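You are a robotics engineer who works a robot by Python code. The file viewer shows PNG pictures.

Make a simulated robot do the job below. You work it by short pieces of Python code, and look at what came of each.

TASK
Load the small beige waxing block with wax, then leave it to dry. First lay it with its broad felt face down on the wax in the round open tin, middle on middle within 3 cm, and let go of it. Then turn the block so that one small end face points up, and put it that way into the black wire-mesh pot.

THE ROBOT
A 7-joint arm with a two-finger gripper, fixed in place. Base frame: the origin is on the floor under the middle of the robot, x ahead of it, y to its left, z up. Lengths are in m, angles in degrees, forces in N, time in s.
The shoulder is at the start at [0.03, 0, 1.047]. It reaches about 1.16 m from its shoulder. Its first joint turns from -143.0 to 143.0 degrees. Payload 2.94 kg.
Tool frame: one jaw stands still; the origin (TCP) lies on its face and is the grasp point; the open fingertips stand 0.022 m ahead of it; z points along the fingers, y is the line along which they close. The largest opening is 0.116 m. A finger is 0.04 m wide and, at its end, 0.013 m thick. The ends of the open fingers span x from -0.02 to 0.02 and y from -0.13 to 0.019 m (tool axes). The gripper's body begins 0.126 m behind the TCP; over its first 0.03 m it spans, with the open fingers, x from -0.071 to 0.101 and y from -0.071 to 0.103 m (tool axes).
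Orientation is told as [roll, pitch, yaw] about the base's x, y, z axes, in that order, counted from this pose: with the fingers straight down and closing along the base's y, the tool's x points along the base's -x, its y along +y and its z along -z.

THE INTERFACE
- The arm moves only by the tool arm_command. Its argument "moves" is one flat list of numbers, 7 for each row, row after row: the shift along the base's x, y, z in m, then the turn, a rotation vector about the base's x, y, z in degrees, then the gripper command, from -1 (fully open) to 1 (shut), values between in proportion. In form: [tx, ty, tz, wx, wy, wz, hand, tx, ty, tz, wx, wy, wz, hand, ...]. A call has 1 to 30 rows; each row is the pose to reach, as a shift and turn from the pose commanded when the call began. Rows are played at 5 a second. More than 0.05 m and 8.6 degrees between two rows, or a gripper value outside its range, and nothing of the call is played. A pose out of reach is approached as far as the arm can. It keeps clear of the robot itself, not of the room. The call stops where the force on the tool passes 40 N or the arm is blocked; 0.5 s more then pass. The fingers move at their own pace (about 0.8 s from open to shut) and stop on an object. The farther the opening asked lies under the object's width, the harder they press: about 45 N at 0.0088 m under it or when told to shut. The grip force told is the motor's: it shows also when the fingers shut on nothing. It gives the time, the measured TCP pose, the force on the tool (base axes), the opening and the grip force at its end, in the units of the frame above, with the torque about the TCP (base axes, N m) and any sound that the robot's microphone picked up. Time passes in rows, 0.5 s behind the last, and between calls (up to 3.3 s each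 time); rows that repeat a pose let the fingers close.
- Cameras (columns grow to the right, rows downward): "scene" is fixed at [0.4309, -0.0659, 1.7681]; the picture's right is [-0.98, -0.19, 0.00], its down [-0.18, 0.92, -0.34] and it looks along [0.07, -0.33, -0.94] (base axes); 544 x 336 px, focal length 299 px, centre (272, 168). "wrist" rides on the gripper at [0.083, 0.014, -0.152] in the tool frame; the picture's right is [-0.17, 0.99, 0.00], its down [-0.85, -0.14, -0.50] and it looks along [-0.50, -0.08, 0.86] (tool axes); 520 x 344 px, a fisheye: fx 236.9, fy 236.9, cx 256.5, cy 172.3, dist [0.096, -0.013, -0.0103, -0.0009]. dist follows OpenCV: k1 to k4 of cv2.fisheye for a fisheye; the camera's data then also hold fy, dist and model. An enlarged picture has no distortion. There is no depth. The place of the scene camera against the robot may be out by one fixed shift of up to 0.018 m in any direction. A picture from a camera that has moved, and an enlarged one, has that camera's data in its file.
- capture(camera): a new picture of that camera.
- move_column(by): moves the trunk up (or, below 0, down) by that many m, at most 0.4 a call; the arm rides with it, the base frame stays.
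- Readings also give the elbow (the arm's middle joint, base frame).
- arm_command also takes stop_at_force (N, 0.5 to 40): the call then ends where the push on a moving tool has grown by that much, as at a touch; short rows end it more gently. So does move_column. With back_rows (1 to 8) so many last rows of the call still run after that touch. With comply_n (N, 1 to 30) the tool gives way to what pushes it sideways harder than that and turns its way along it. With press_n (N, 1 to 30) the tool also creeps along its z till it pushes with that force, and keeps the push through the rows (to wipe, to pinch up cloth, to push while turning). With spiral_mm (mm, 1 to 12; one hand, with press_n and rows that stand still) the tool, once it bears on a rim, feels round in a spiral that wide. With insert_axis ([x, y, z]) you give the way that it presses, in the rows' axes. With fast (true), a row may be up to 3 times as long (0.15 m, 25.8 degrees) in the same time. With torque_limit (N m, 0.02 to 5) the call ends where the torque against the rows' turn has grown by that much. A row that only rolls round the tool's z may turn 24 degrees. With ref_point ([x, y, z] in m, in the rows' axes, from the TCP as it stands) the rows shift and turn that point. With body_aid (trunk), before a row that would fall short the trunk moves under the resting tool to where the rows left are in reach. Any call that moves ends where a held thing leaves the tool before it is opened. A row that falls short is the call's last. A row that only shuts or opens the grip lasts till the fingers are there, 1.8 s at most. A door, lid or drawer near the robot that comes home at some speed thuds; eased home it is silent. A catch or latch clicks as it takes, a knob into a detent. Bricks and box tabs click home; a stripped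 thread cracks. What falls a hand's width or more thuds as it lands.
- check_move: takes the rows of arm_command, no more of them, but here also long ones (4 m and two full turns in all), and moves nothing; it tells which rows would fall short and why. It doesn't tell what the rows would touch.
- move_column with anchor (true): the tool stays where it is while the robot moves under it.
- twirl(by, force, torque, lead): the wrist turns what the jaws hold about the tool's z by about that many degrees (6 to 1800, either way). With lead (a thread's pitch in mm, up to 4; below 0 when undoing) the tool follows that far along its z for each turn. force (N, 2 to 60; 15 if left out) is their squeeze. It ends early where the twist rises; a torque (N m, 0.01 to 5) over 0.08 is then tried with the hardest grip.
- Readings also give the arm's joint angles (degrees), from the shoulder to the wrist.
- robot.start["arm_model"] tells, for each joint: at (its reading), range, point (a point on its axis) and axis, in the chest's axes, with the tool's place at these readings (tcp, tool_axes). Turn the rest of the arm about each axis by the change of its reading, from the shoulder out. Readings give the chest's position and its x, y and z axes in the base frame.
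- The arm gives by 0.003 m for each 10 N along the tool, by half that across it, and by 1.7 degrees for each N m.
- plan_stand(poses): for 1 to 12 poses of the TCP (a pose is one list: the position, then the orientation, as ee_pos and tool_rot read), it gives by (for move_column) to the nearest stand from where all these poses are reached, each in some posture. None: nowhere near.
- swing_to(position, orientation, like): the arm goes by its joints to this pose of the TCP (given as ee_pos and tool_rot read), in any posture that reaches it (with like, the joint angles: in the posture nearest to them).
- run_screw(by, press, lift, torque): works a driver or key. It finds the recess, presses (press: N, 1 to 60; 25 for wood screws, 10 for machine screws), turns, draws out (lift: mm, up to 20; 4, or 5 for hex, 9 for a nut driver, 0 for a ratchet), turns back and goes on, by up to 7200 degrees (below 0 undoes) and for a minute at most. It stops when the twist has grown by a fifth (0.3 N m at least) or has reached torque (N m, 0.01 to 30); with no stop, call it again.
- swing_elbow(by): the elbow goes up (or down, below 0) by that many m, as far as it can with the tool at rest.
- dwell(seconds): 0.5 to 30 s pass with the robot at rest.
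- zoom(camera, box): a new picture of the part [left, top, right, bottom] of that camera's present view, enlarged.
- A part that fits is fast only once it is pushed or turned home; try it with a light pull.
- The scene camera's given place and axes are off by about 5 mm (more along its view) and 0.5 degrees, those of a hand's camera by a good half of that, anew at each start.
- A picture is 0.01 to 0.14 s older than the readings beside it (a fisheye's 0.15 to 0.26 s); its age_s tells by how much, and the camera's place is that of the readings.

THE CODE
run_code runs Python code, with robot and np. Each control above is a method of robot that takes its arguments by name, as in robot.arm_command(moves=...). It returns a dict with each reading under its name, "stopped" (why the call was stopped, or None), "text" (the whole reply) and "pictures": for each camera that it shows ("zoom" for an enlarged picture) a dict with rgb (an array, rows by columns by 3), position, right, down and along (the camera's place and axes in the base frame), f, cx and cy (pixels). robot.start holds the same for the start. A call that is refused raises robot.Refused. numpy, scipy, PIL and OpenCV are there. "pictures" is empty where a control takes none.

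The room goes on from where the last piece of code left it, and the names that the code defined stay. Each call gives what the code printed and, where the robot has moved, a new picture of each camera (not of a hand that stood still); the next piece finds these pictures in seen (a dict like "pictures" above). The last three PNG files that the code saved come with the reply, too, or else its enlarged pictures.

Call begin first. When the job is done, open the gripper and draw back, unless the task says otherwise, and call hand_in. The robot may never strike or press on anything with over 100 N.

Request:
begin()

```text
The code runs in /workdir/runs/start0.
time_s: 0.0
ee_pos: [0.1349, -0.4971, 1.0998]
tool_rot: [0.1, 0.0, -0.1]
ft_force: [-0.2, 0.6, 0.0]
ft_torque: [-0.01, 0.02, 0.01]
gripper_width: 0.1161
gripper_force: 0.1
joint angles: [61.1, 8.3, 15.0, 19.8, -28.0, 24.8, -66.7]
elbow: [0.0524, -0.3073, 1.5027]
trunk travel left (down, up): [-0.225, 0.265]
chest position: [0.0012, -0.0022, 1.1316]
chest axes: [[1.0, 0.0, -0.0005], [0.0, 1.0, 0.0019], [0.0005, -0.0019, 1.0]]
at 0 s; pictures: scene, wrist
```

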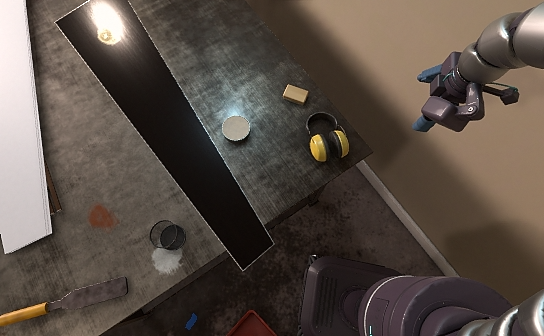

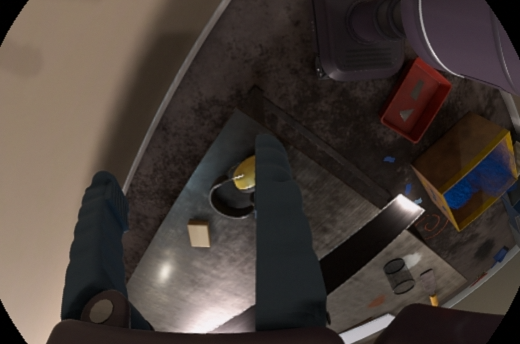

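```python
from PIL import Image
import json
print({k:v for k,v in robot.start.items() if k not in('pictures',)})
for k,p in robot.start['pictures'].items():
    print(k,{a:b for a,b in p.items() if a!='rgb'})
def Z(cam,box,name):
    r=robot.zoom(camera=cam,box=box); p=r['pictures']['zoom']; Image.fromarray(p['rgb']).save(name); print(name,p['rgb'].shape,{a:b for a,b in p.items() if a!='rgb'}); return p
z1=Z('scene',[210,70,360,170],'a.png')
z2=Z('scene',[120,205,220,285],'b.png')
z3=Z('scene',[270,75,320,112],'c.png')
```

```text
{'stopped': None, 'text': 'time_s: 0.0\nee_pos: [0.1349, -0.4971, 1.0998]\ntool_rot: [0.1, 0.0, -0.1]\nft_force: [-0.2, 0.6, 0.0]\nft_torque: [-0.01, 0.02, 0.01]\ngripper_width: 0.1161\ngripper_force: 0.1\njoint angles: [61.1, 8.3, 15.0, 19.8, -28.0, 24.8, -66.7]\nelbow: [0.0524, -0.3073, 1.5027]\ntrunk travel left (down, up): [-0.225, 0.265]\nchest position: [0.0012, -0.0022, 1.1316]\nchest axes: [[1.0, 0.0, -0.0005], [0.0, 1.0, 0.0019], [0.0005, -0.0019, 1.0]]', 'time_s': 0.0, 'ee_pos': [0.1349, -0.4971, 1.0998], 'tool_rot': [0.1, 0.0, -0.1], 'ft_force': [-0.2, 0.6, 0.0], 'ft_torque': [-0.01, 0.02, 0.01], 'gripper_width': 0.1161, 'gripper_force': 0.1, 'joint angles': [61.1, 8.3, 15.0, 19.8, -28.0, 24.8, -66.7], 'elbow': [0.0524, -0.3073, 1.5027], 'trunk travel left (down, up)': [-0.225, 0.265], 'chest position': [0.0012, -0.0022, 1.1316], 'chest axes': [[1.0, 0.0, -0.0005], [0.0, 1.0, 0.0019], [0.0005, -0.0019, 1.0]], 'arm_model': {'at': [61.09, 8.35, 14.99, 19.8, -28.01, 24.78, -66.66], 'range': [[-141.0, 141.0], [-24.0, 37.0], [-36.0, 36.0], [-17.0, 37.0], [-164.0, 164.0], [-39.0, 39.0], [-172.0, 172.0]], 'point': [[0.0295, 0.0019, -0.084], [0.0437, -0.0235, 0.1338], [0.0556, -0.0814, 0.2554], [0.0533, -0.304, 0.3751], [0.0793, -0.3644, 0.3569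], [0.1345, -0.4925, 0.2348], [0.1346, -0.4927, 0.1748]], 'axis': [[0.0005, -0.0019, -1.0], [2.6263, 1.4501, -0.0015], [0.8762, -1.5878, -0.8433], [3.4415, 0.9377, 1.8103], [0.3815, -0.885, -0.2669], [2.7549, 1.1877, -0.0003], [0.0011, -0.0028, -1.0]], 'slides': [False, False, False, False, False, False, False], 'tcp': [0.1348, -0.4932, -0.0282], 'tool_axes': [[-1.0, 0.0003, -0.0011], [0.0003, 1.0, -0.0028], [0.0011, -0.0028, -1.0]]}}
scene {'position': array([ 0.4309, -0.0659,  1.7681]), 'right': array([-0.9809, -0.1946,  0.    ]), 'down': array([-0.1833,  0.9242, -0.335 ]), 'along': array([ 0.0652, -0.3286, -0.9422]), 'f': 299.4, 'cx': 272.0, 'cy': 168.0, 'age_s': 0.03}
wrist {'position': array([ 0.0526, -0.4819,  1.2518]), 'right': array([0.1664, 0.986 , 0.0027]), 'down': array([ 0.8525, -0.1451,  0.5021]), 'along': array([ 0.4955, -0.0813, -0.8648]), 'f': 236.9, 'cx': 256.5, 'cy': 172.3, 'fy': 236.9, 'dist': array([ 0.096 , -0.013 , -0.0103, -0.0009]), 'model': 'fisheye', 'age_s': 0.175}
a.png (336, 544, 3) {'position': array([ 0.4309, -0.0659,  1.7681]), 'right': array([-0.9809, -0.1946,  0.    ]), 'down': array([-0.1833,  0.9242, -0.335 ]), 'along': array([ 0.0652, -0.3286, -0.9422]), 'f': 1006.0, 'cx': 228.3, 'cy': 329.3, 'age_s': 0.03}
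b.png (336, 544, 3) {'position': array([ 0.4309, -0.0659,  1.7681]), 'right': array([-0.9809, -0.1946,  0.    ]), 'down': array([-0.1833,  0.9242, -0.335 ]), 'along': array([ 0.0652, -0.3286, -0.9422]), 'f': 1257.5, 'cx': 700.4, 'cy': -155.4, 'age_s': 0.03}
c.png (336, 544, 3) {'position': array([ 0.4309, -0.0659,  1.7681]), 'right': array([-0.9809, -0.1946,  0.    ]), 'down': array([-0.1833,  0.9242, -0.335 ]), 'along': array([ 0.0652, -0.3286, -0.9422]), 'f': 2718.8, 'cx': 63.1, 'cy': 844.5, 'age_s': 0.03}
at 0 s; pictures: a.png, b.png, c.png
```

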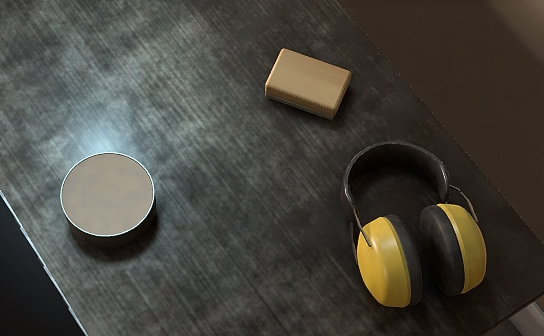

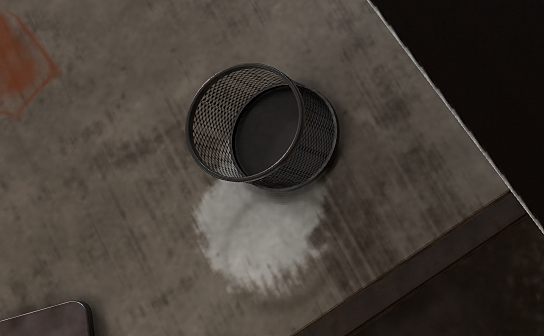

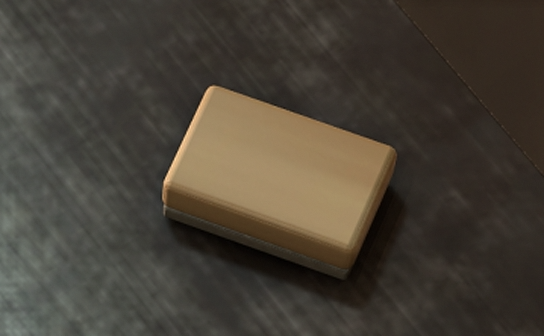

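```python
import cv2
from scipy.spatial.transform import Rotation as Rot
def ray(p,u,v):
    if p.get('model')=='fisheye':
        K=np.array([[p['f'],0,p['cx']],[0,p['fy'],p['cy']],[0,0,1.]])
        x,y=cv2.fisheye.undistortPoints(np.array([[[u,v]]],float),K,np.array(p['dist'],float))[0,0]
    else:
        x=(u-p['cx'])/p['f'];y=(v-p['cy'])/p['f']
    d=x*np.array(p['right'])+y*np.array(p['down'])+np.array(p['along'])
    return np.array(p['position'],float),d/np.linalg.norm(d)
def proj(p,X):
    d=np.array(X,float)-p['position']; c=np.array([d@p['right'],d@p['down'],d@p['along']])
    if p.get('model')=='fisheye':
        K=np.array([[p['f'],0,p['cx']],[0,p['fy'],p['cy']],[0,0,1.]])
        return cv2.fisheye.distortPoints(np.array([[[c[0]/c[2],c[1]/c[2]]]]),K,np.array(p['dist'],float))[0,0]
    return np.array([p['cx']+p['f']*c[0]/c[2],p['cy']+p['f']*c[1]/c[2]])
def tri(rs):
    A=np.zeros((3,3));b=np.zeros(3)
    for o,d in rs:
        M=np.eye(3)-np.outer(d,d);A+=M;b+=M@o
    X=np.linalg.solve(A,b)
    return X,[round(float(np.linalg.norm(np.cross(X-o,d))),4) for o,d in rs]
def onz(p,u,v,z):
    o,d=ray(p,u,v);return o+d*(z-o[2])/d[2]
S0=robot.start['pictures']['scene'];W0=robot.start['pictures']['wrist']
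print('block',tri([ray(S0,295,93),ray(W0,199,234)]))
print('pot',tri([ray(S0,164,234),ray(W0,394,266)]))
print('ski',tri([ray(S0,274,244),ray(W0,400,195)]),tri([ray(S0,243,271),ray(W0,424,210)]))
print('table corner',tri([ray(S0,372,151),ray(W0,240,108)]))
w1=Z('wrist',[150,180,270,280],'a.png')
w2=Z('wrist',[350,230,450,310],'b.png')
Image.fromarray(W0['rgb']).resize((1040,688),Image.LANCZOS).save('c.png')
```

```text
block (array([ 0.4706337 , -0.70812924,  0.80598396]), [0.002, 0.002])
pot (array([ 0.79338165, -0.11237705,  0.78067957]), [0.0083, 0.0083])
ski (array([ 0.44536359, -0.15971327,  0.79137831]), [0.0043, 0.0043]) (array([ 0.52362108, -0.061054  ,  0.78788623]), [0.0038, 0.0038])
table corner (array([ 0.16544993, -0.53325286,  0.79828065]), [0.0014, 0.0014])
a.png (520, 520, 3) {'position': array([ 0.0526, -0.4819,  1.2518]), 'right': array([0.1664, 0.986 , 0.0027]), 'down': array([ 0.8525, -0.1451,  0.5021]), 'along': array([ 0.4955, -0.0813, -0.8648]), 'f': 928.4, 'cx': 463.8, 'cy': 10.0, 'age_s': 0.175}
b.png (520, 520, 3) {'position': array([ 0.0526, -0.4819,  1.2518]), 'right': array([0.1664, 0.986 , 0.0027]), 'down': array([ 0.8525, -0.1451,  0.5021]), 'along': array([ 0.4955, -0.0813, -0.8648]), 'f': 745.0, 'cx': -310.2, 'cy': -131.2, 'age_s': 0.175}
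at 0 s; pictures: a.png, b.png, c.png
```

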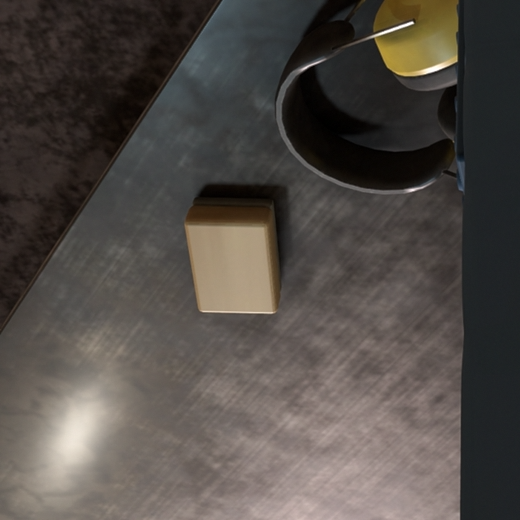

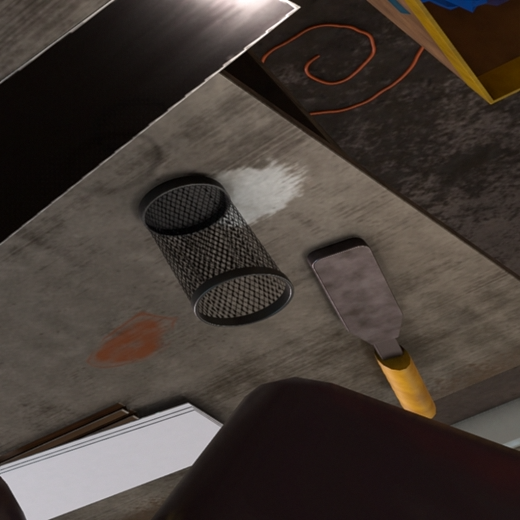

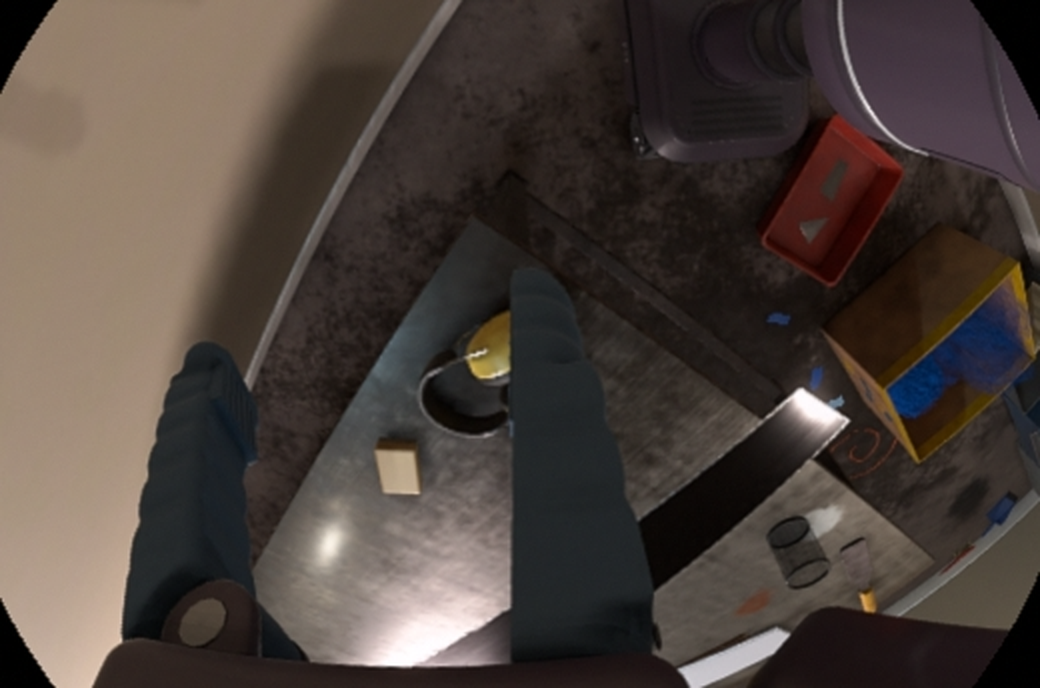

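```python
cs=[(211,85),(398,148),(352,251),(164,183)]
cw=[(200,313),(186,222),(269,223),(277,314)]
for a,b in [((211,85),(200,313)),((398,148),(186,222)),((352,251),(269,223)),((164,183),(277,314))]:
    print(tri([ray(z3,*a),ray(w1,*b)]))
for z in (0.80,0.81):
    P=np.array([onz(z3,*c,z) for c in cs]);print(P,np.linalg.norm(P-np.roll(P,1,0),axis=1))
print('tin',[onz(z1,*c,0.805) for c in [(107,194),(60,194),(154,194),(107,152),(107,236)]])
print('pot top',tri([ray(z2,245,123),ray(w2,243,297)]),'bottom',tri([ray(z2,285,137),ray(w2,184,206)]))
print([onz(z2,*c,0.87) for c in [(186,123),(305,123),(245,63),(245,182)]])
```

```text
(array([ 0.50146506, -0.73451733,  0.8182357 ]), [0.0, 0.0])
(array([ 0.42124333, -0.71794082,  0.81982047]), [0.0004, 0.0004])
(array([ 0.43193484, -0.66789368,  0.81827462]), [0.0002, 0.0002])
(array([ 0.51190955, -0.68483913,  0.81757899]), [0.0002, 0.0002])
[[ 0.50282164 -0.74736915  0.8       ]
 [ 0.42110011 -0.73211343  0.8       ]
 [ 0.4319949  -0.67971455  0.8       ]
 [ 0.51345393 -0.69655426  0.8       ]] [0.0519153  0.08313331 0.05351952 0.08318142]
[[ 0.50207873 -0.74032991  0.81      ]
 [ 0.42120134 -0.72523177  0.81      ]
 [ 0.43198359 -0.67337415  0.81      ]
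 [ 0.51260118 -0.69003991  0.81      ]] [0.05137904 0.08227458 0.05296669 0.0823222 ]
tin [array([ 0.65432686, -0.52690488,  0.805     ]), array([ 0.70352327, -0.51714485,  0.805     ]), array([ 0.60513044, -0.53666492,  0.805     ]), array([ 0.66621053, -0.57628305,  0.805     ]), array([ 0.64280802, -0.47904265,  0.805     ])]
pot top (array([ 0.76384045, -0.11489431,  0.88206387]), [0.0029, 0.0029]) bottom (array([ 0.76350898, -0.11534984,  0.79443474]), [0.0028, 0.0028])
[array([ 0.8072162 , -0.10512087,  0.87      ]), array([ 0.72519273, -0.12139345,  0.87      ]), array([ 0.77976381, -0.15353277,  0.87      ]), array([ 0.75395378, -0.07473577,  0.87      ])]
at 0 s; pictures: none, as the robot has not moved
```

```python
print('baseboard',onz(S0,358,165,0.0),onz(S0,445,272,0.0), onz(S0,364,163,0.08),onz(S0,458,274,0.08))
print('baseboard w',onz(W0,228,2,0.0),onz(W0,128,190,0.0))
print('table edge',onz(S0,372,151,0.79),onz(S0,250,0,0.79),onz(S0,100,330,0.79))
print('ear', onz(S0,322,115,0.82),onz(S0,318,150,0.84),onz(S0,342,145,0.84))
print('ski',[onz(S0,*c,0.795) for c in [(274,244),(243,271),(55,22),(125,0)]])
Image.fromarray(S0['rgb']).resize((1360,840),Image.LANCZOS).save('a.png')
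z4=Z('scene',[400,45,530,145],'b.png')
```

```text
baseboard [ 0.02652666 -0.8074539   0.        ] [-0.51323695 -0.26635483  0.        ] [ 0.01067796 -0.79374897  0.08      ] [-0.53834171 -0.26050296  0.08      ]
baseboard w [-0.17647568 -0.57743971  0.        ] [ 0.76017284 -1.49756462  0.        ]
table edge [ 0.16389318 -0.53851054  0.79      ] [ 0.74230835 -1.14601621  0.79      ] [0.89191461 0.18071165 0.79      ]
ear [ 0.3598508  -0.62934998  0.82      ] [ 0.35592601 -0.48267405  0.84      ] [ 0.27894084 -0.51664561  0.84      ]
ski [array([ 0.44237984, -0.15617763,  0.795     ]), array([ 0.52030198, -0.05835997,  0.795     ]), array([ 1.51230538, -0.86332622,  0.795     ]), array([ 1.26908876, -1.03567134,  0.795     ])]
b.png (336, 544, 3) {'position': array([ 0.4309, -0.0659,  1.7681]), 'right': array([-0.9809, -0.1946,  0.    ]), 'down': array([-0.1833,  0.9242, -0.335 ]), 'along': array([ 0.0652, -0.3286, -0.9422]), 'f': 1006.0, 'cx': -369.9, 'cy': 413.3, 'age_s': 0.03}
at 0 s; pictures: a.png, b.png
```

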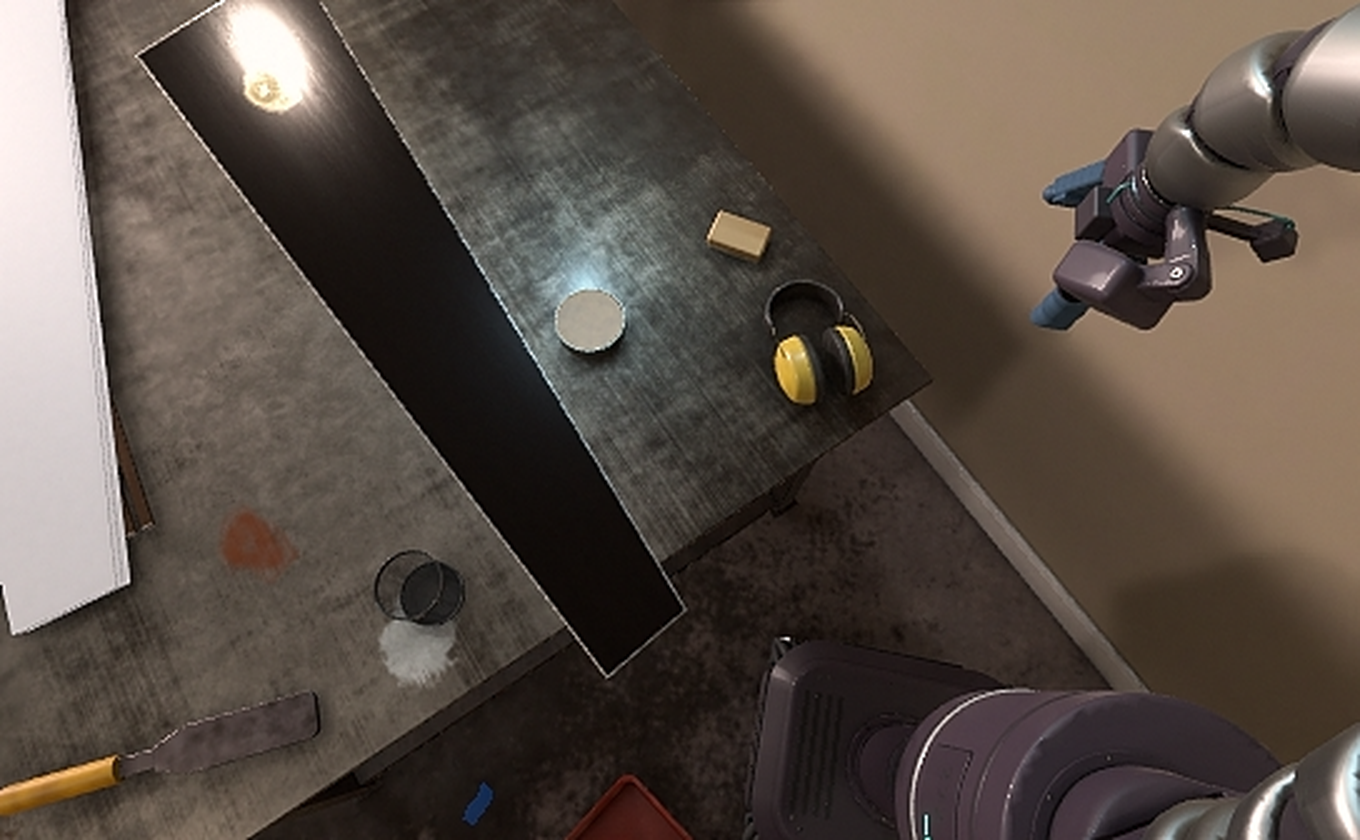

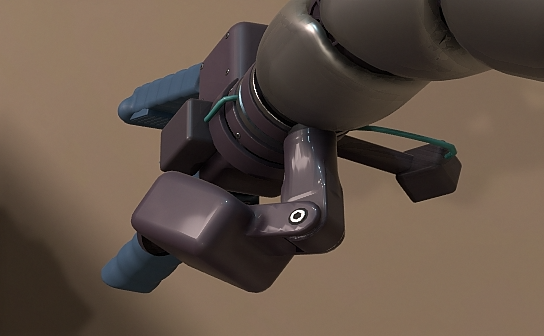

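```python
R0=np.diag([-1.,1.,-1.])
def RM(rpy): return Rot.from_euler('xyz',rpy,degrees=True).as_matrix()@R0
def RPY(R): return Rot.from_matrix(R@R0.T).as_euler('xyz',degrees=True)
st={'p':np.array(robot.start['ee_pos']),'R':RM(robot.start['tool_rot']),'g':-1.0}
def upd(r):
    st['p']=np.array(r['ee_pos']);st['R']=RM(r['tool_rot']);st['last']=r
def brief(r):
    print({k:r.get(k) for k in ['time_s','stopped','ee_pos','tool_rot','ft_force','ft_torque','gripper_width','gripper_force','joint angles','elbow']})
    ex=[l for l in r['text'].split('\n') if not any(l.startswith(k) for k in ['time_s','ee_pos','tool_rot','ft_','gripper_','joint a','elbow','trunk tr','chest'])]
    if ex: print(ex)
def rows_to(p,R=None,g=None,step=0.03,astep=6,hold=0,n=None):
    R=st['R'] if R is None else R; g=st['g'] if g is None else g
    d=np.array(p)-st['p']; w=Rot.from_matrix(R@st['R'].T).as_rotvec(degrees=True)
    if n is None: n=int(max(1,np.ceil(np.linalg.norm(d)/step),np.ceil(np.linalg.norm(w)/astep)))
    rows=[list(d*(i+1)/n)+list(w*(i+1)/n)+[g] for i in range(n)]
    rows+= [rows[-1]]*hold
    return [float(x) for r in rows for x in r]
def go(p,R=None,g=None,step=0.03,astep=6,hold=0,n=None,**kw):
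    m=rows_to(p,R,g,step,astep,hold,n)
    r=robot.arm_command(moves=m,**kw)
    if g is not None: st['g']=g
    upd(r);brief(r);return r
def chk(p,R=None,**kw):
    r=robot.check_move(moves=rows_to(p,R,**kw)); print(r['text']); return r
def cap(cam,name=None,scale=2):
    p=robot.capture(camera=cam)['pictures'][cam]
    if name: 
        im=Image.fromarray(p['rgb']); im.resize((im.width*scale,im.height*scale),Image.LANCZOS).save(name)
    return p
B=np.array([0.4666,-0.7013,0.818]); yaw=-11.7
Rg=RM([0,0,yaw])
ph=B+Rg[:,1]*0.045+[0,0,0.14]
chk(ph,Rg)
print(robot.plan_stand(poses=[[0.47,-0.67,0.80,0,0,-11.7],[0.654,-0.5,0.83,0,0,-11.7],[0.764,-0.115,0.9,0,0,0]])['text'])
```

```text
would fall short: row 11, 12, 13, 14 (row 11: joint 6 at its end (1 is at the shoulder); short by 0.003 m and 0.0 degrees; no clear posture reaches the last pose from here; it does with the tool turned by [-13.0, -8.0, 0.0] degrees about the base axes; with body_aid the robot looks for a place from which the rows are in reach)
by: None
at 0 s; pictures: scene, wrist
```

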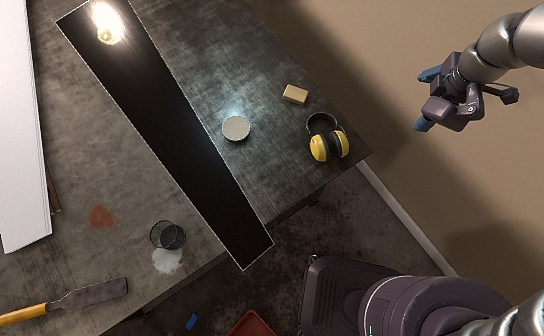

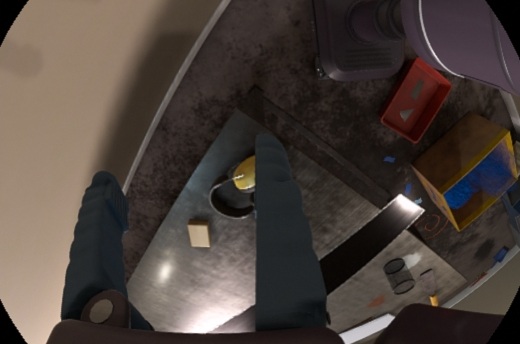

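```python
def ps(*poses):
    r=robot.plan_stand(poses=[[float(x) for x in list(p)+list(RPY(R))] for p,R in poses]); return r.get('by')
def tiltR(yaw,tilt,flip=False):
    # fingers lean toward heading 'yaw' by tilt (deg); closing axis stays level
    R=Rot.from_euler('z',yaw,degrees=True).as_matrix()@Rot.from_euler('y',-tilt,degrees=True).as_matrix()@R0
    if flip: R=R@np.diag([-1,-1,1.])
    return R
print(tiltR(0,30)[:,2])
T=np.array([0.654,-0.527,0.825]);PT=np.array([0.764,-0.115,0.89])
for t in (0,10,20,30,45,60,70):
    print(t,'block',ps((B+[0.005,0.025,-0.012],tiltR(-11.7,t))),ps((B+[0.005,0.025,0.08],tiltR(-11.7,t))),'tin',ps((T,tiltR(-40,t))),ps((T,tiltR(-11.7,t))),'pot',ps((PT,tiltR(-8,t))),ps((PT+[0,0,.1],tiltR(-8,t))))
for t in (-10,-20,-30,-45):
    print(t,'pot',ps((PT,tiltR(-8,t))),ps((PT,tiltR(80,t))),ps((PT,tiltR(-98,t))))
```

```text
[ 0.5        0.        -0.8660254]
0 block None None tin None None pot None None
10 block None None tin None None pot 0.0 0.1
20 block None None tin 0.0 0.0 pot 0.0 0.0
30 block 0.0 0.0 tin 0.0 0.0 pot 0.0 0.0
45 block 0.0 0.0 tin 0.0 0.0 pot 0.0 0.0
60 block 0.0 0.0 tin 0.0 0.0 pot 0.0 0.0
70 block 0.0 0.0 tin 0.0 0.0 pot 0.0 0.0
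-10 pot None None None
-20 pot None None None
-30 pot None None None
-45 pot None None None
at 0 s; pictures: scene, wrist
```

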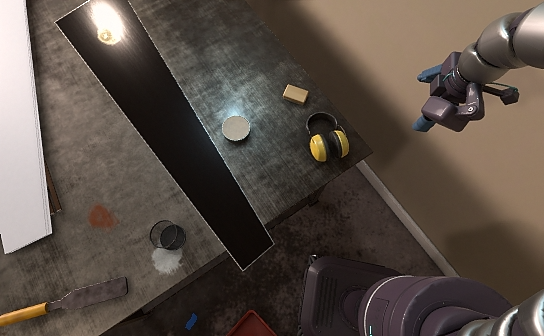

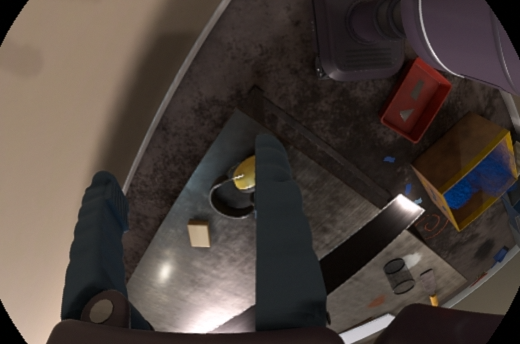

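```python
Rg=tiltR(-11.7,33)
ph=B+Rg[:,1]*0.04-Rg[:,2]*0.15
print(ph)
r=chk(ph,Rg)
if 'short' not in r['text']:
    r=go(ph,Rg,hold=2)
```

```text
[ 0.39471305 -0.64556421  0.94380059]
every row is in reach
{'time_s': 3.7, 'stopped': None, 'ee_pos': [0.3941, -0.6455, 0.944], 'tool_rot': [-0.2, -32.9, -11.7], 'ft_force': [0.5, 0.0, -0.2], 'ft_torque': [0.01, 0.0, 0.02], 'gripper_width': 0.1161, 'gripper_force': 0.0, 'joint angles': [37.0, 22.5, 26.1, 8.4, 16.1, 21.0, -83.0], 'elbow': [0.1792, -0.4099, 1.3002]}
['mean force: [0.19, -0.12, -0.14]', "joints allow a turn about the tool's z of: [250.0, -80.0]"]
at 4 s; pictures: scene, wrist
```

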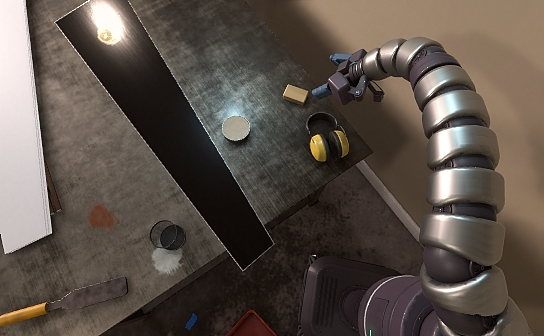

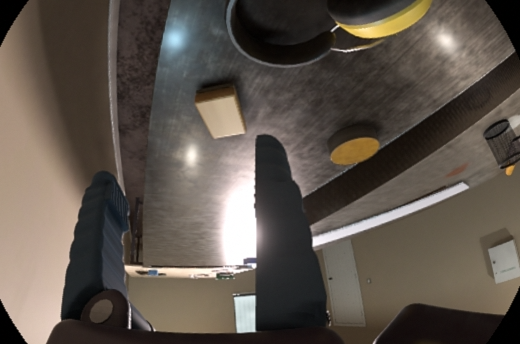

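```python
W1=seen['wrist']
w3=Z('wrist',[180,72,260,152],'a.png')
w4=Z('wrist',[315,105,395,185],'b.png')
z5=Z('scene',[275,35,415,135],'c.png')
```

```text
a.png (520, 520, 3) {'position': array([ 0.2464, -0.5986,  1.0276]), 'right': array([0.337 , 0.9373, 0.0896]), 'down': array([ 0.4045, -0.2301,  0.8851]), 'along': array([ 0.8501, -0.2621, -0.4567]), 'f': 1408.6, 'cx': 493.2, 'cy': 640.6, 'age_s': 0.171}
b.png (520, 520, 3) {'position': array([ 0.2464, -0.5986,  1.0276]), 'right': array([0.337 , 0.9373, 0.0896]), 'down': array([ 0.4045, -0.2301,  0.8851]), 'along': array([ 0.8501, -0.2621, -0.4567]), 'f': 1294.1, 'cx': -324.6, 'cy': 427.0, 'age_s': 0.171}
c.png (336, 544, 3) {'position': array([ 0.4309, -0.0659,  1.7681]), 'right': array([-0.9809, -0.1946,  0.    ]), 'down': array([-0.1833,  0.9242, -0.335 ]), 'along': array([ 0.0652, -0.3286, -0.9422]), 'f': 1006.0, 'cx': 26.7, 'cy': 446.9, 'age_s': 0.026}
at 4 s; pictures: a.png, b.png, c.png
```

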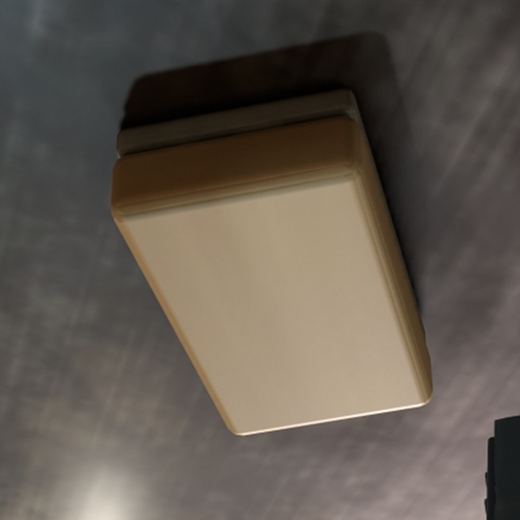

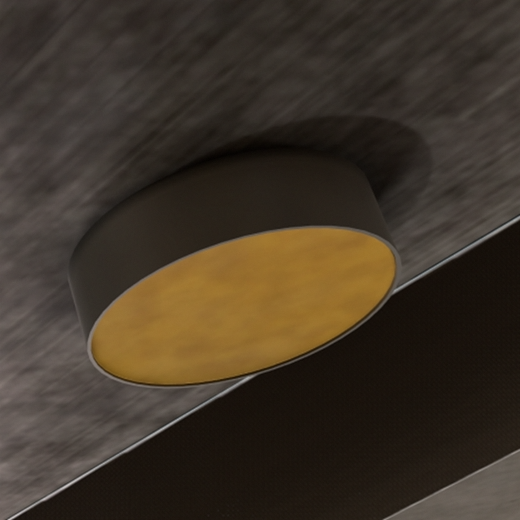

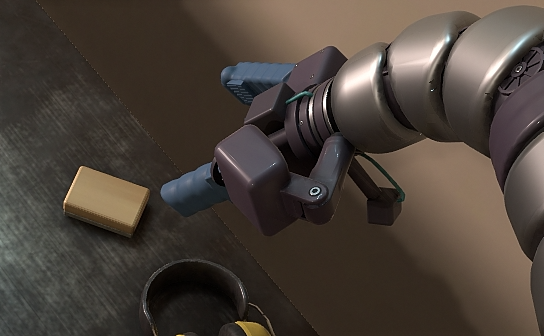

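```python
from scipy.optimize import least_squares
for a,b,c in [((211,85),(200,313),(236,435)),((398,148),(186,222),(118,220)),((352,251),(269,223),(357,175)),((164,183),(277,314),(428,403))]:
    print(tri([ray(z3,*a),ray(w1,*b),ray(w3,*c)]),tri([ray(w1,*b),ray(w3,*c)]),tri([ray(z3,*a),ray(w3,*c)]))
def zon(p,u,v,xy):
    o,d=ray(p,u,v); t=((np.array(xy)-o[:2])@d[:2])/(d[:2]@d[:2]); return o+t*d
print('bottom',zon(w3,118,130,[0.4205,-0.719]),zon(w3,352,91,[0.431,-0.667]))
def circfit(obs,x0):
    def f(x):
        return [np.linalg.norm(onz(p,u,v,x[2])[:2]-x[:2])-x[3] for p,pts in obs for u,v in pts]
    s=least_squares(f,x0);return s.x,np.abs(s.fun).max()
tin_w=[(88,348),(110,381),(170,387),(250,374),(330,341),(385,300),(401,265),(380,234),(330,225),(250,238),(170,270),(110,313)]
tin_s=[(60,194),(154,194),(107,152),(107,236)]
print(circfit([(w4,tin_w),(z1,tin_s)],[0.65,-0.52,0.82,0.05]))
for z in (0.815,0.82,0.825): print(z,circfit([(w4,tin_w)],[0.65,-0.52,z,0.05]))
print('tin bottom', onz(w4,240,160,0.788),onz(w4,240,240,0.82))
print('band',tri([ray(W1,262,66),ray(S0,327,114)]),tri([ray(W1,280,67),ray(S0,318,114)]))
```

```text
(array([ 0.50163939, -0.73622539,  0.81717109]), [0.0008, 0.0014, 0.002]) (array([ 0.50337704, -0.73748749,  0.81586935]), [0.0017, 0.0017]) (array([ 0.50171152, -0.73750377,  0.81610716]), [0.0012, 0.0012])
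(array([ 0.42131544, -0.71839293,  0.82141497]), [0.0008, 0.0018, 0.0026]) (array([ 0.35231135, -0.67278259,  0.9022978 ]), [0.0013, 0.0013]) (array([ 0.42146745, -0.71860194,  0.82258793]), [0.0017, 0.0017])
(array([ 0.43261903, -0.67032871,  0.81839803]), [0.002, 0.0025, 0.0044]) (array([ 0.50180671, -0.70189697,  0.7414019 ]), [0.0022, 0.0022]) (array([ 0.43276284, -0.67168516,  0.81849381]), [0.0032, 0.0032])
(array([ 0.51259771, -0.68775547,  0.81562761]), [0.0012, 0.0025, 0.0034]) (array([ 0.54005871, -0.69893363,  0.79231006]), [0.0023, 0.0023]) (array([ 0.51264232, -0.68968473,  0.81424024]), [0.002, 0.002])
bottom [ 0.41997545 -0.71975152  0.80093881] [ 0.42882878 -0.67236934  0.80291373]
(array([ 0.65382866, -0.5261976 ,  0.81794744,  0.0482102 ]), np.float64(0.0062930402959662166))
0.815 (array([ 2.46399227e-01, -5.98600134e-01,  1.02760040e+00,  8.99807508e-08]), np.float64(5.073865273938604e-09))
0.82 (array([ 2.46399179e-01, -5.98600142e-01,  1.02760042e+00,  9.54550425e-08]), np.float64(5.396963766930461e-09))
0.825 (array([ 2.46399191e-01, -5.98600140e-01,  1.02760042e+00,  9.40804175e-08]), np.float64(5.315681390309765e-09))
tin bottom [ 0.61112398 -0.52103561  0.788     ] [ 0.60362626 -0.53006726  0.82      ]
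band (array([ 0.35218439, -0.61201334,  0.87929528]), [0.0102, 0.0102]) (array([ 0.37802893, -0.60764738,  0.86238553]), [0.0022, 0.0022])
at 4 s; pictures: none, as the robot has not moved
```

```python
Rv=tiltR(-45,22)
pv=np.array([0.52,-0.53,0.98])
r=chk(pv,Rv)
if 'short' not in r['text']:
    r=go(pv,Rv,hold=3)
    W2=cap('wrist','c.png')
    print(proj(W2,B),proj(W2,[0.654,-0.526,0.82]))
```

```text
every row is in reach
{'time_s': 5.6, 'stopped': None, 'ee_pos': [0.5198, -0.5282, 0.9805], 'tool_rot': [0.1, -22.2, -44.9], 'ft_force': [0.0, 0.7, 0.3], 'ft_torque': [0.0, 0.0, 0.01], 'gripper_width': 0.1161, 'gripper_force': 0.0, 'joint angles': [39.0, 17.2, 7.4, 16.8, -10.0, 12.8, -1.0], 'elbow': [0.3063, -0.3125, 1.3923]}
['mean force: [0.08, 0.16, 0.35]', "joints allow a turn about the tool's z of: [180.0, -170.0]"]
[157.30405009 135.46526447] [322.59256555 112.90111591]
at 6 s; pictures: scene, wrist, c.png
```

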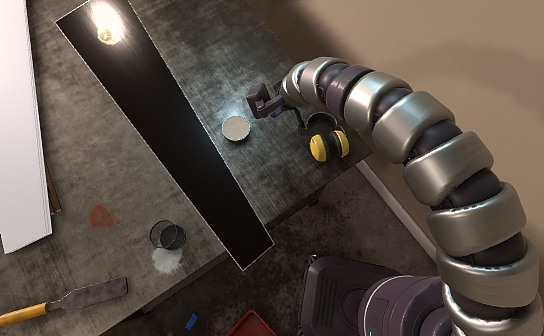

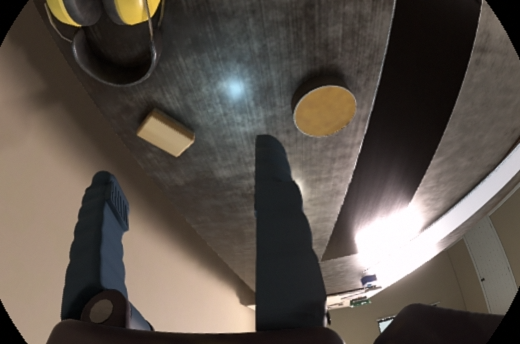

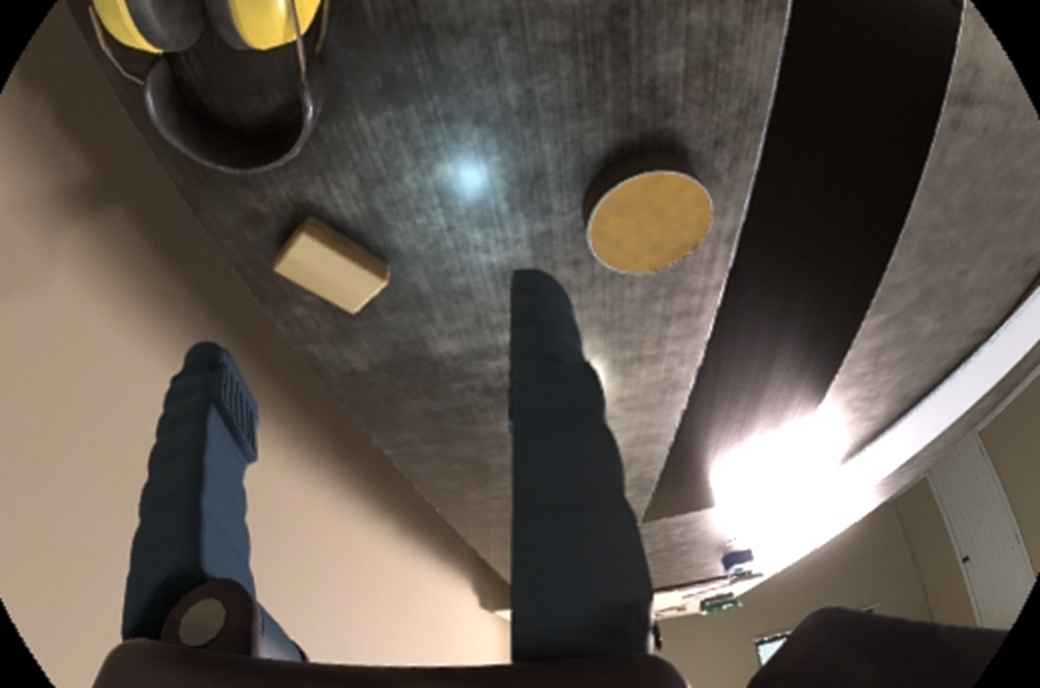

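```python
w5=Z('wrist',[126,92,206,172],'a.png')
w6=Z('wrist',[282,65,366,149],'b.png')
w7=Z('wrist',[50,0,180,100],'c.png')
```

```text
a.png (520, 520, 3) {'position': array([ 0.4341, -0.4217,  1.0913]), 'right': array([0.805 , 0.5898, 0.0641]), 'down': array([ 0.3219, -0.5251,  0.7878]), 'along': array([ 0.4983, -0.6136, -0.6126]), 'f': 1304.0, 'cx': 800.8, 'cy': 507.2, 'age_s': 0.166}
b.png (520, 520, 3) {'position': array([ 0.4341, -0.4217,  1.0913]), 'right': array([0.805 , 0.5898, 0.0641]), 'down': array([ 0.3219, -0.5251,  0.7878]), 'along': array([ 0.4983, -0.6136, -0.6126]), 'f': 1276.2, 'cx': -138.4, 'cy': 645.2, 'age_s': 0.166}
c.png (520, 520, 3) {'position': array([ 0.4341, -0.4217,  1.0913]), 'right': array([0.805 , 0.5898, 0.0641]), 'down': array([ 0.3219, -0.5251,  0.7878]), 'along': array([ 0.4983, -0.6136, -0.6126]), 'f': 511.0, 'cx': 693.1, 'cy': 630.9, 'age_s': 0.166}
at 6 s; pictures: a.png, b.png, c.png
```

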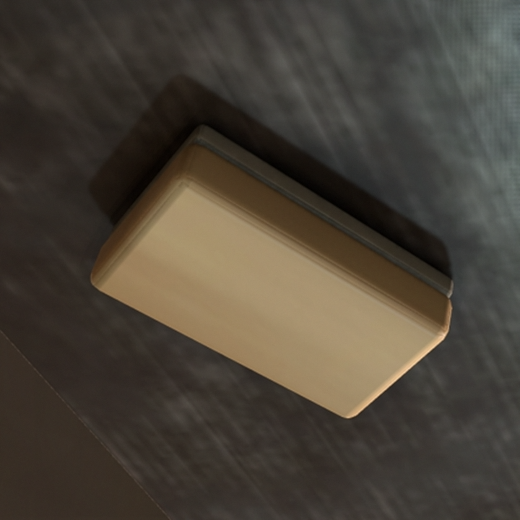

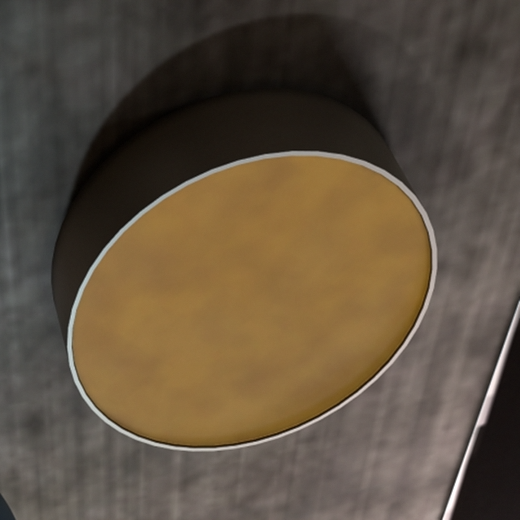

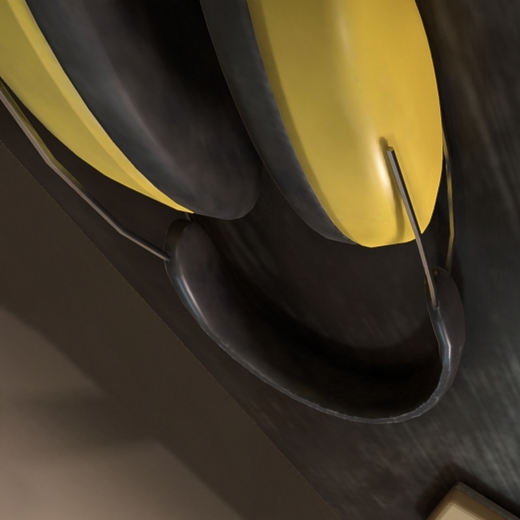

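```python
P=[]
for a,b,c,d in [((211,85),(200,313),(236,435),(348,417)),((398,148),(186,222),(118,220),(92,285)),((352,251),(269,223),(357,175),(184,181)),((164,183),(277,314),(428,403),(445,336))]:
    X,e=tri([ray(w3,*c),ray(w5,*d)]);P.append(X)
    print(X,e,tri([ray(z3,*a),ray(w5,*d)]),tri([ray(w1,*b),ray(w3,*c),ray(w5,*d)]))
P=np.array(P);print(P.mean(0),np.linalg.norm(P-np.roll(P,1,0),axis=1))
print('bottom',tri([ray(w3,352,91),ray(w5,202,124)]))
tin_w6=[(67,350),(90,405),(140,440),(205,451),(290,433),(370,385),(420,320),(437,260),(420,205),(370,165),(305,151),(230,163),(150,205),(90,275)]
print(circfit([(w4,tin_w),(w6,tin_w6)],[0.65,-0.52,0.82,0.05]))
print(circfit([(z1,tin_s),(w6,tin_w6)],[0.65,-0.52,0.82,0.05]))
print('wire end',tri([ray(w7,390,150),ray(z1,371,246),ray(w1,414,22)]))
print('wire band',tri([ray(w7,435,305),ray(z1,351,196),ray(w1,335,48)]))
band_w7=[(170,265),(220,345),(300,400),(385,421),(430,405),(445,360)]
band_s=[(346,185),(358,155),(392,142),(430,153),(447,180)]
for z in (0.82,0.84,0.86):
    print(z,[onz(w7,*c,z)[:2].round(3) for c in band_w7],[onz(z1,*c,z)[:2].round(3) for c in band_s])
```

```text
[ 0.51560335 -0.74608172  0.80536985] [0.0, 0.0] (array([ 0.50529486, -0.72541036,  0.82679597]), [0.0052, 0.0052]) (array([ 0.51481129, -0.74396971,  0.80615463]), [0.0021, 0.0015, 0.0009])
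[ 0.43632147 -0.7300911   0.806182  ] [0.0002, 0.0002] (array([ 0.42871764, -0.72176374,  0.81424453]), [0.0075, 0.0075]) (array([ 0.43562988, -0.72848194,  0.80573558]), [0.0032, 0.0018, 0.0014])
[ 0.44651954 -0.67972766  0.80613878] [0.0003, 0.0003] (array([ 0.43872029, -0.65694886,  0.83355469]), [0.0069, 0.0069]) (array([ 0.44580376, -0.6775281 ,  0.80565678]), [0.0043, 0.002, 0.0024])
[ 0.52597467 -0.69611585  0.80542396] [0.0004, 0.0004] (array([ 0.5130646 , -0.66855757,  0.83826079]), [0.0039, 0.0039]) (array([ 0.52501226, -0.69349941,  0.80624496]), [0.0033, 0.0019, 0.0018])
[ 0.48110476 -0.71300408  0.80577865] [0.05103092 0.08088248 0.05138559 0.08113077]
bottom (array([ 0.44595131, -0.67949814,  0.78229085]), [0.0004, 0.0004])
(array([ 0.66493068, -0.52645255,  0.81280716,  0.04927081]), np.float64(0.0022921682023682097))
(array([ 0.64979399, -0.51898159,  0.83081045,  0.04682599]), np.float64(0.005733619241456302))
wire end (array([ 0.36090574, -0.55919284,  0.71734844]), [0.0113, 0.0044, 0.0074])
wire band (array([ 0.39392836, -0.63258573,  0.68417391]), [0.0056, 0.0058, 0.0003])
0.82 [array([ 0.313, -0.605]), array([ 0.33 , -0.633]), array([ 0.363, -0.643]), array([ 0.401, -0.631]), array([ 0.418, -0.609]), array([ 0.418, -0.581])] [array([ 0.406, -0.579]), array([ 0.399, -0.617]), array([ 0.366, -0.64 ]), array([ 0.324, -0.634]), array([ 0.303, -0.606])]
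0.84 [array([ 0.322, -0.592]), array([ 0.338, -0.617]), array([ 0.368, -0.627]), array([ 0.403, -0.616]), array([ 0.419, -0.595]), array([ 0.419, -0.569])] [array([ 0.407, -0.568]), array([ 0.4  , -0.605]), array([ 0.367, -0.627]), array([ 0.327, -0.622]), array([ 0.305, -0.594])]
0.86 [array([ 0.331, -0.578]), array([ 0.345, -0.602]), array([ 0.374, -0.61 ]), array([ 0.406, -0.6  ]), array([ 0.42 , -0.581]), array([ 0.42 , -0.557])] [array([ 0.407, -0.557]), array([ 0.401, -0.594]), array([ 0.369, -0.615]), array([ 0.329, -0.61 ]), array([ 0.308, -0.583])]
at 6 s; pictures: none, as the robot has not moved
```

```python
def G(w): return float(np.clip(1-2*w/0.116,-1,1))
def grip(g,n=5):
    r=robot.arm_command(moves=[0,0,0,0,0,0,float(g)]*n); st['g']=g; upd(r); brief(r); return r
ims=[];pj=[]
for w in (0.075,0.052,0.0):
    r=grip(G(w)); p=cap('wrist'); pj.append(p); ims.append(p['rgb'][100:344,30:350])
im=Image.fromarray(np.hstack(ims)); im=im.resize((im.width*2,im.height*2),Image.LANCZOS); im.save('a.png')
r=grip(G(0.075))
```

```text
{'time_s': 7.2, 'stopped': None, 'ee_pos': [0.5208, -0.5288, 0.9803], 'tool_rot': [0.1, -22.1, -44.9], 'ft_force': [-0.1, 0.1, -0.2], 'ft_torque': [0.0, -0.03, 0.02], 'gripper_width': 0.0759, 'gripper_force': 0.1, 'joint angles': [38.9, 17.3, 7.5, 16.6, -10.0, 12.9, -1.1], 'elbow': [0.3049, -0.312, 1.3918]}
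['mean force: [-0.19, -0.09, 0.04]', "joints allow a turn about the tool's z of: [180.0, -170.0]"]
{'time_s': 8.6, 'stopped': None, 'ee_pos': [0.5206, -0.529, 0.9804], 'tool_rot': [0.0, -22.1, -44.8], 'ft_force': [-0.5, -0.4, -0.3], 'ft_torque': [-0.02, 0.05, 0.04], 'gripper_width': 0.0513, 'gripper_force': 0.0, 'joint angles': [38.9, 17.3, 7.5, 16.6, -9.9, 13.0, -1.2], 'elbow': [0.3049, -0.312, 1.3918]}
['mean force: [0.04, 0.04, 0.12]', "joints allow a turn about the tool's z of: [180.0, -170.0]"]
{'time_s': 10.2, 'stopped': None, 'ee_pos': [0.5209, -0.5287, 0.9797], 'tool_rot': [0.1, -21.8, -45.0], 'ft_force': [0.3, -0.3, -0.6], 'ft_torque': [0.01, 0.06, 0.01], 'gripper_width': 0.0, 'gripper_force': 34.5, 'joint angles': [38.9, 17.3, 7.5, 16.6, -9.9, 13.1, -1.2], 'elbow': [0.3079, -0.3117, 1.3907]}
['mean force: [0.12, 0.1, -0.02]', "joints allow a turn about the tool's z of: [180.0, -170.0]"]
{'time_s': 12.0, 'stopped': None, 'ee_pos': [0.5211, -0.5286, 0.9797], 'tool_rot': [-0.2, -22.1, -44.8], 'ft_force': [1.7, -0.5, -0.4], 'ft_torque': [-0.01, 0.04, 0.01], 'gripper_width': 0.0755, 'gripper_force': 0.0, 'joint angles': [39.0, 17.3, 7.3, 16.7, -10.1, 13.0, -0.8], 'elbow': [0.3081, -0.3112, 1.389]}
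['mean force: [0.21, -0.16, -0.24]', "joints allow a turn about the tool's z of: [180.0, -170.0]"]
at 12 s; pictures: scene, wrist, a.png
```

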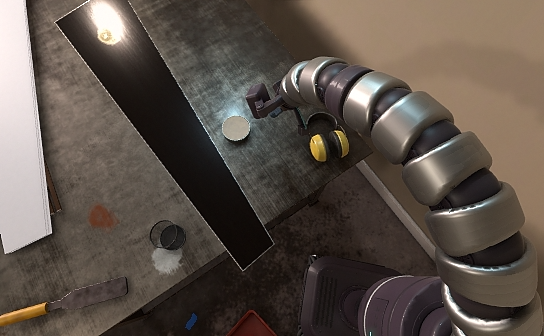

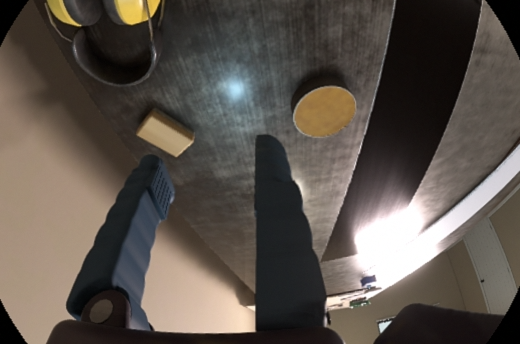

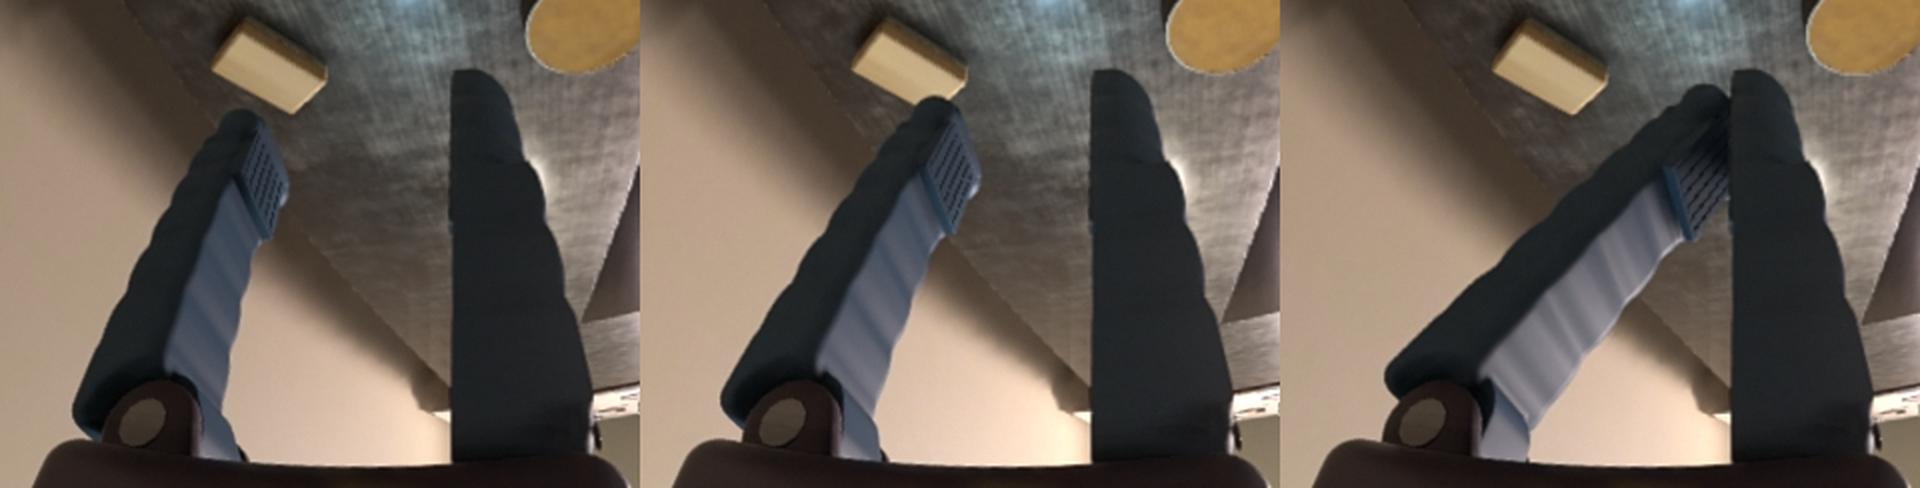

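```python
def toolcam(p,pos,R):
    q=dict(p); q['position']=R.T@(p['position']-pos)
    for k in('right','down','along'): q[k]=R.T@p[k]
    return q
pc=cap('wrist'); TC=toolcam(pc,st['p'],st['R']); print({k:TC[k] for k in('position','right','down','along')})
def onx(u,v,x=0.02):
    o,d=ray(TC,u,v); return (o+d*(x-o[0])/d[0]).round(4)
def cv(U,V,i): return (U-640*i)/2+30,V/2+100
for nm,U,V,i in [('fix tip in',1093,70,1),('fix tip out',1135,80,1),('fix out',1155,130,1),('fix out2',1170,170,1),('fix out3',1200,280,1),('mov tip52',935,97,1),('mov pad tip52',955,108,1),('pad base52',922,168,1),('mov out52',895,135,1),('mov out52b',850,190,1),('hinge',783,423,1),('mov tip75',242,110,0),('mov tip0',1705,85,2),('pad base0',1663,168,2)]:
    print(nm,onx(*cv(U,V,i)))
print('far pad corners',onx(*cv(980,180,1),x=-0.02),onx(*cv(950,235,1),x=-0.02))
w8=Z('wrist',[130,120,310,300],'a.png')
```

```text
{'position': array([ 0.08319124,  0.0147806 , -0.15514603]), 'right': array([-0.16613682,  0.98616349, -0.00160248]), 'down': array([-0.8527727 , -0.14442472, -0.50187543]), 'along': array([-0.49519001, -0.08195543,  0.86491924])}
fix tip in [0.02   0.0044 0.0106]
fix tip out [ 0.02    0.0189 -0.005 ]
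fix out [ 0.02    0.0215 -0.0418]
fix out2 [ 0.02    0.0227 -0.062 ]
fix out3 [ 0.02    0.0233 -0.0975]
mov tip52 [ 0.02   -0.0585  0.0105]
mov pad tip52 [ 0.02  -0.046 -0.004]
pad base52 [ 0.02   -0.0458 -0.0438]
mov out52 [ 0.02   -0.0647 -0.0183]
mov out52b [ 0.02   -0.0673 -0.0504]
hinge [ 0.02   -0.049  -0.1232]
mov tip75 [ 0.02   -0.0809  0.0072]
mov tip0 [ 0.02   -0.0057  0.0002]
pad base0 [ 0.02   -0.0143 -0.0516]
far pad corners [-0.02   -0.0511  0.0091] [-0.02   -0.0557 -0.0257]
a.png (520, 520, 3) {'position': array([ 0.4358, -0.4223,  1.0921]), 'right': array([0.8046, 0.5908, 0.0608]), 'down': array([ 0.326 , -0.5248,  0.7863]), 'along': array([ 0.4965, -0.6128, -0.6148]), 'f': 596.9, 'cx': 372.6, 'cy': 143.6, 'age_s': 0.183}
at 12 s; pictures: a.png
```

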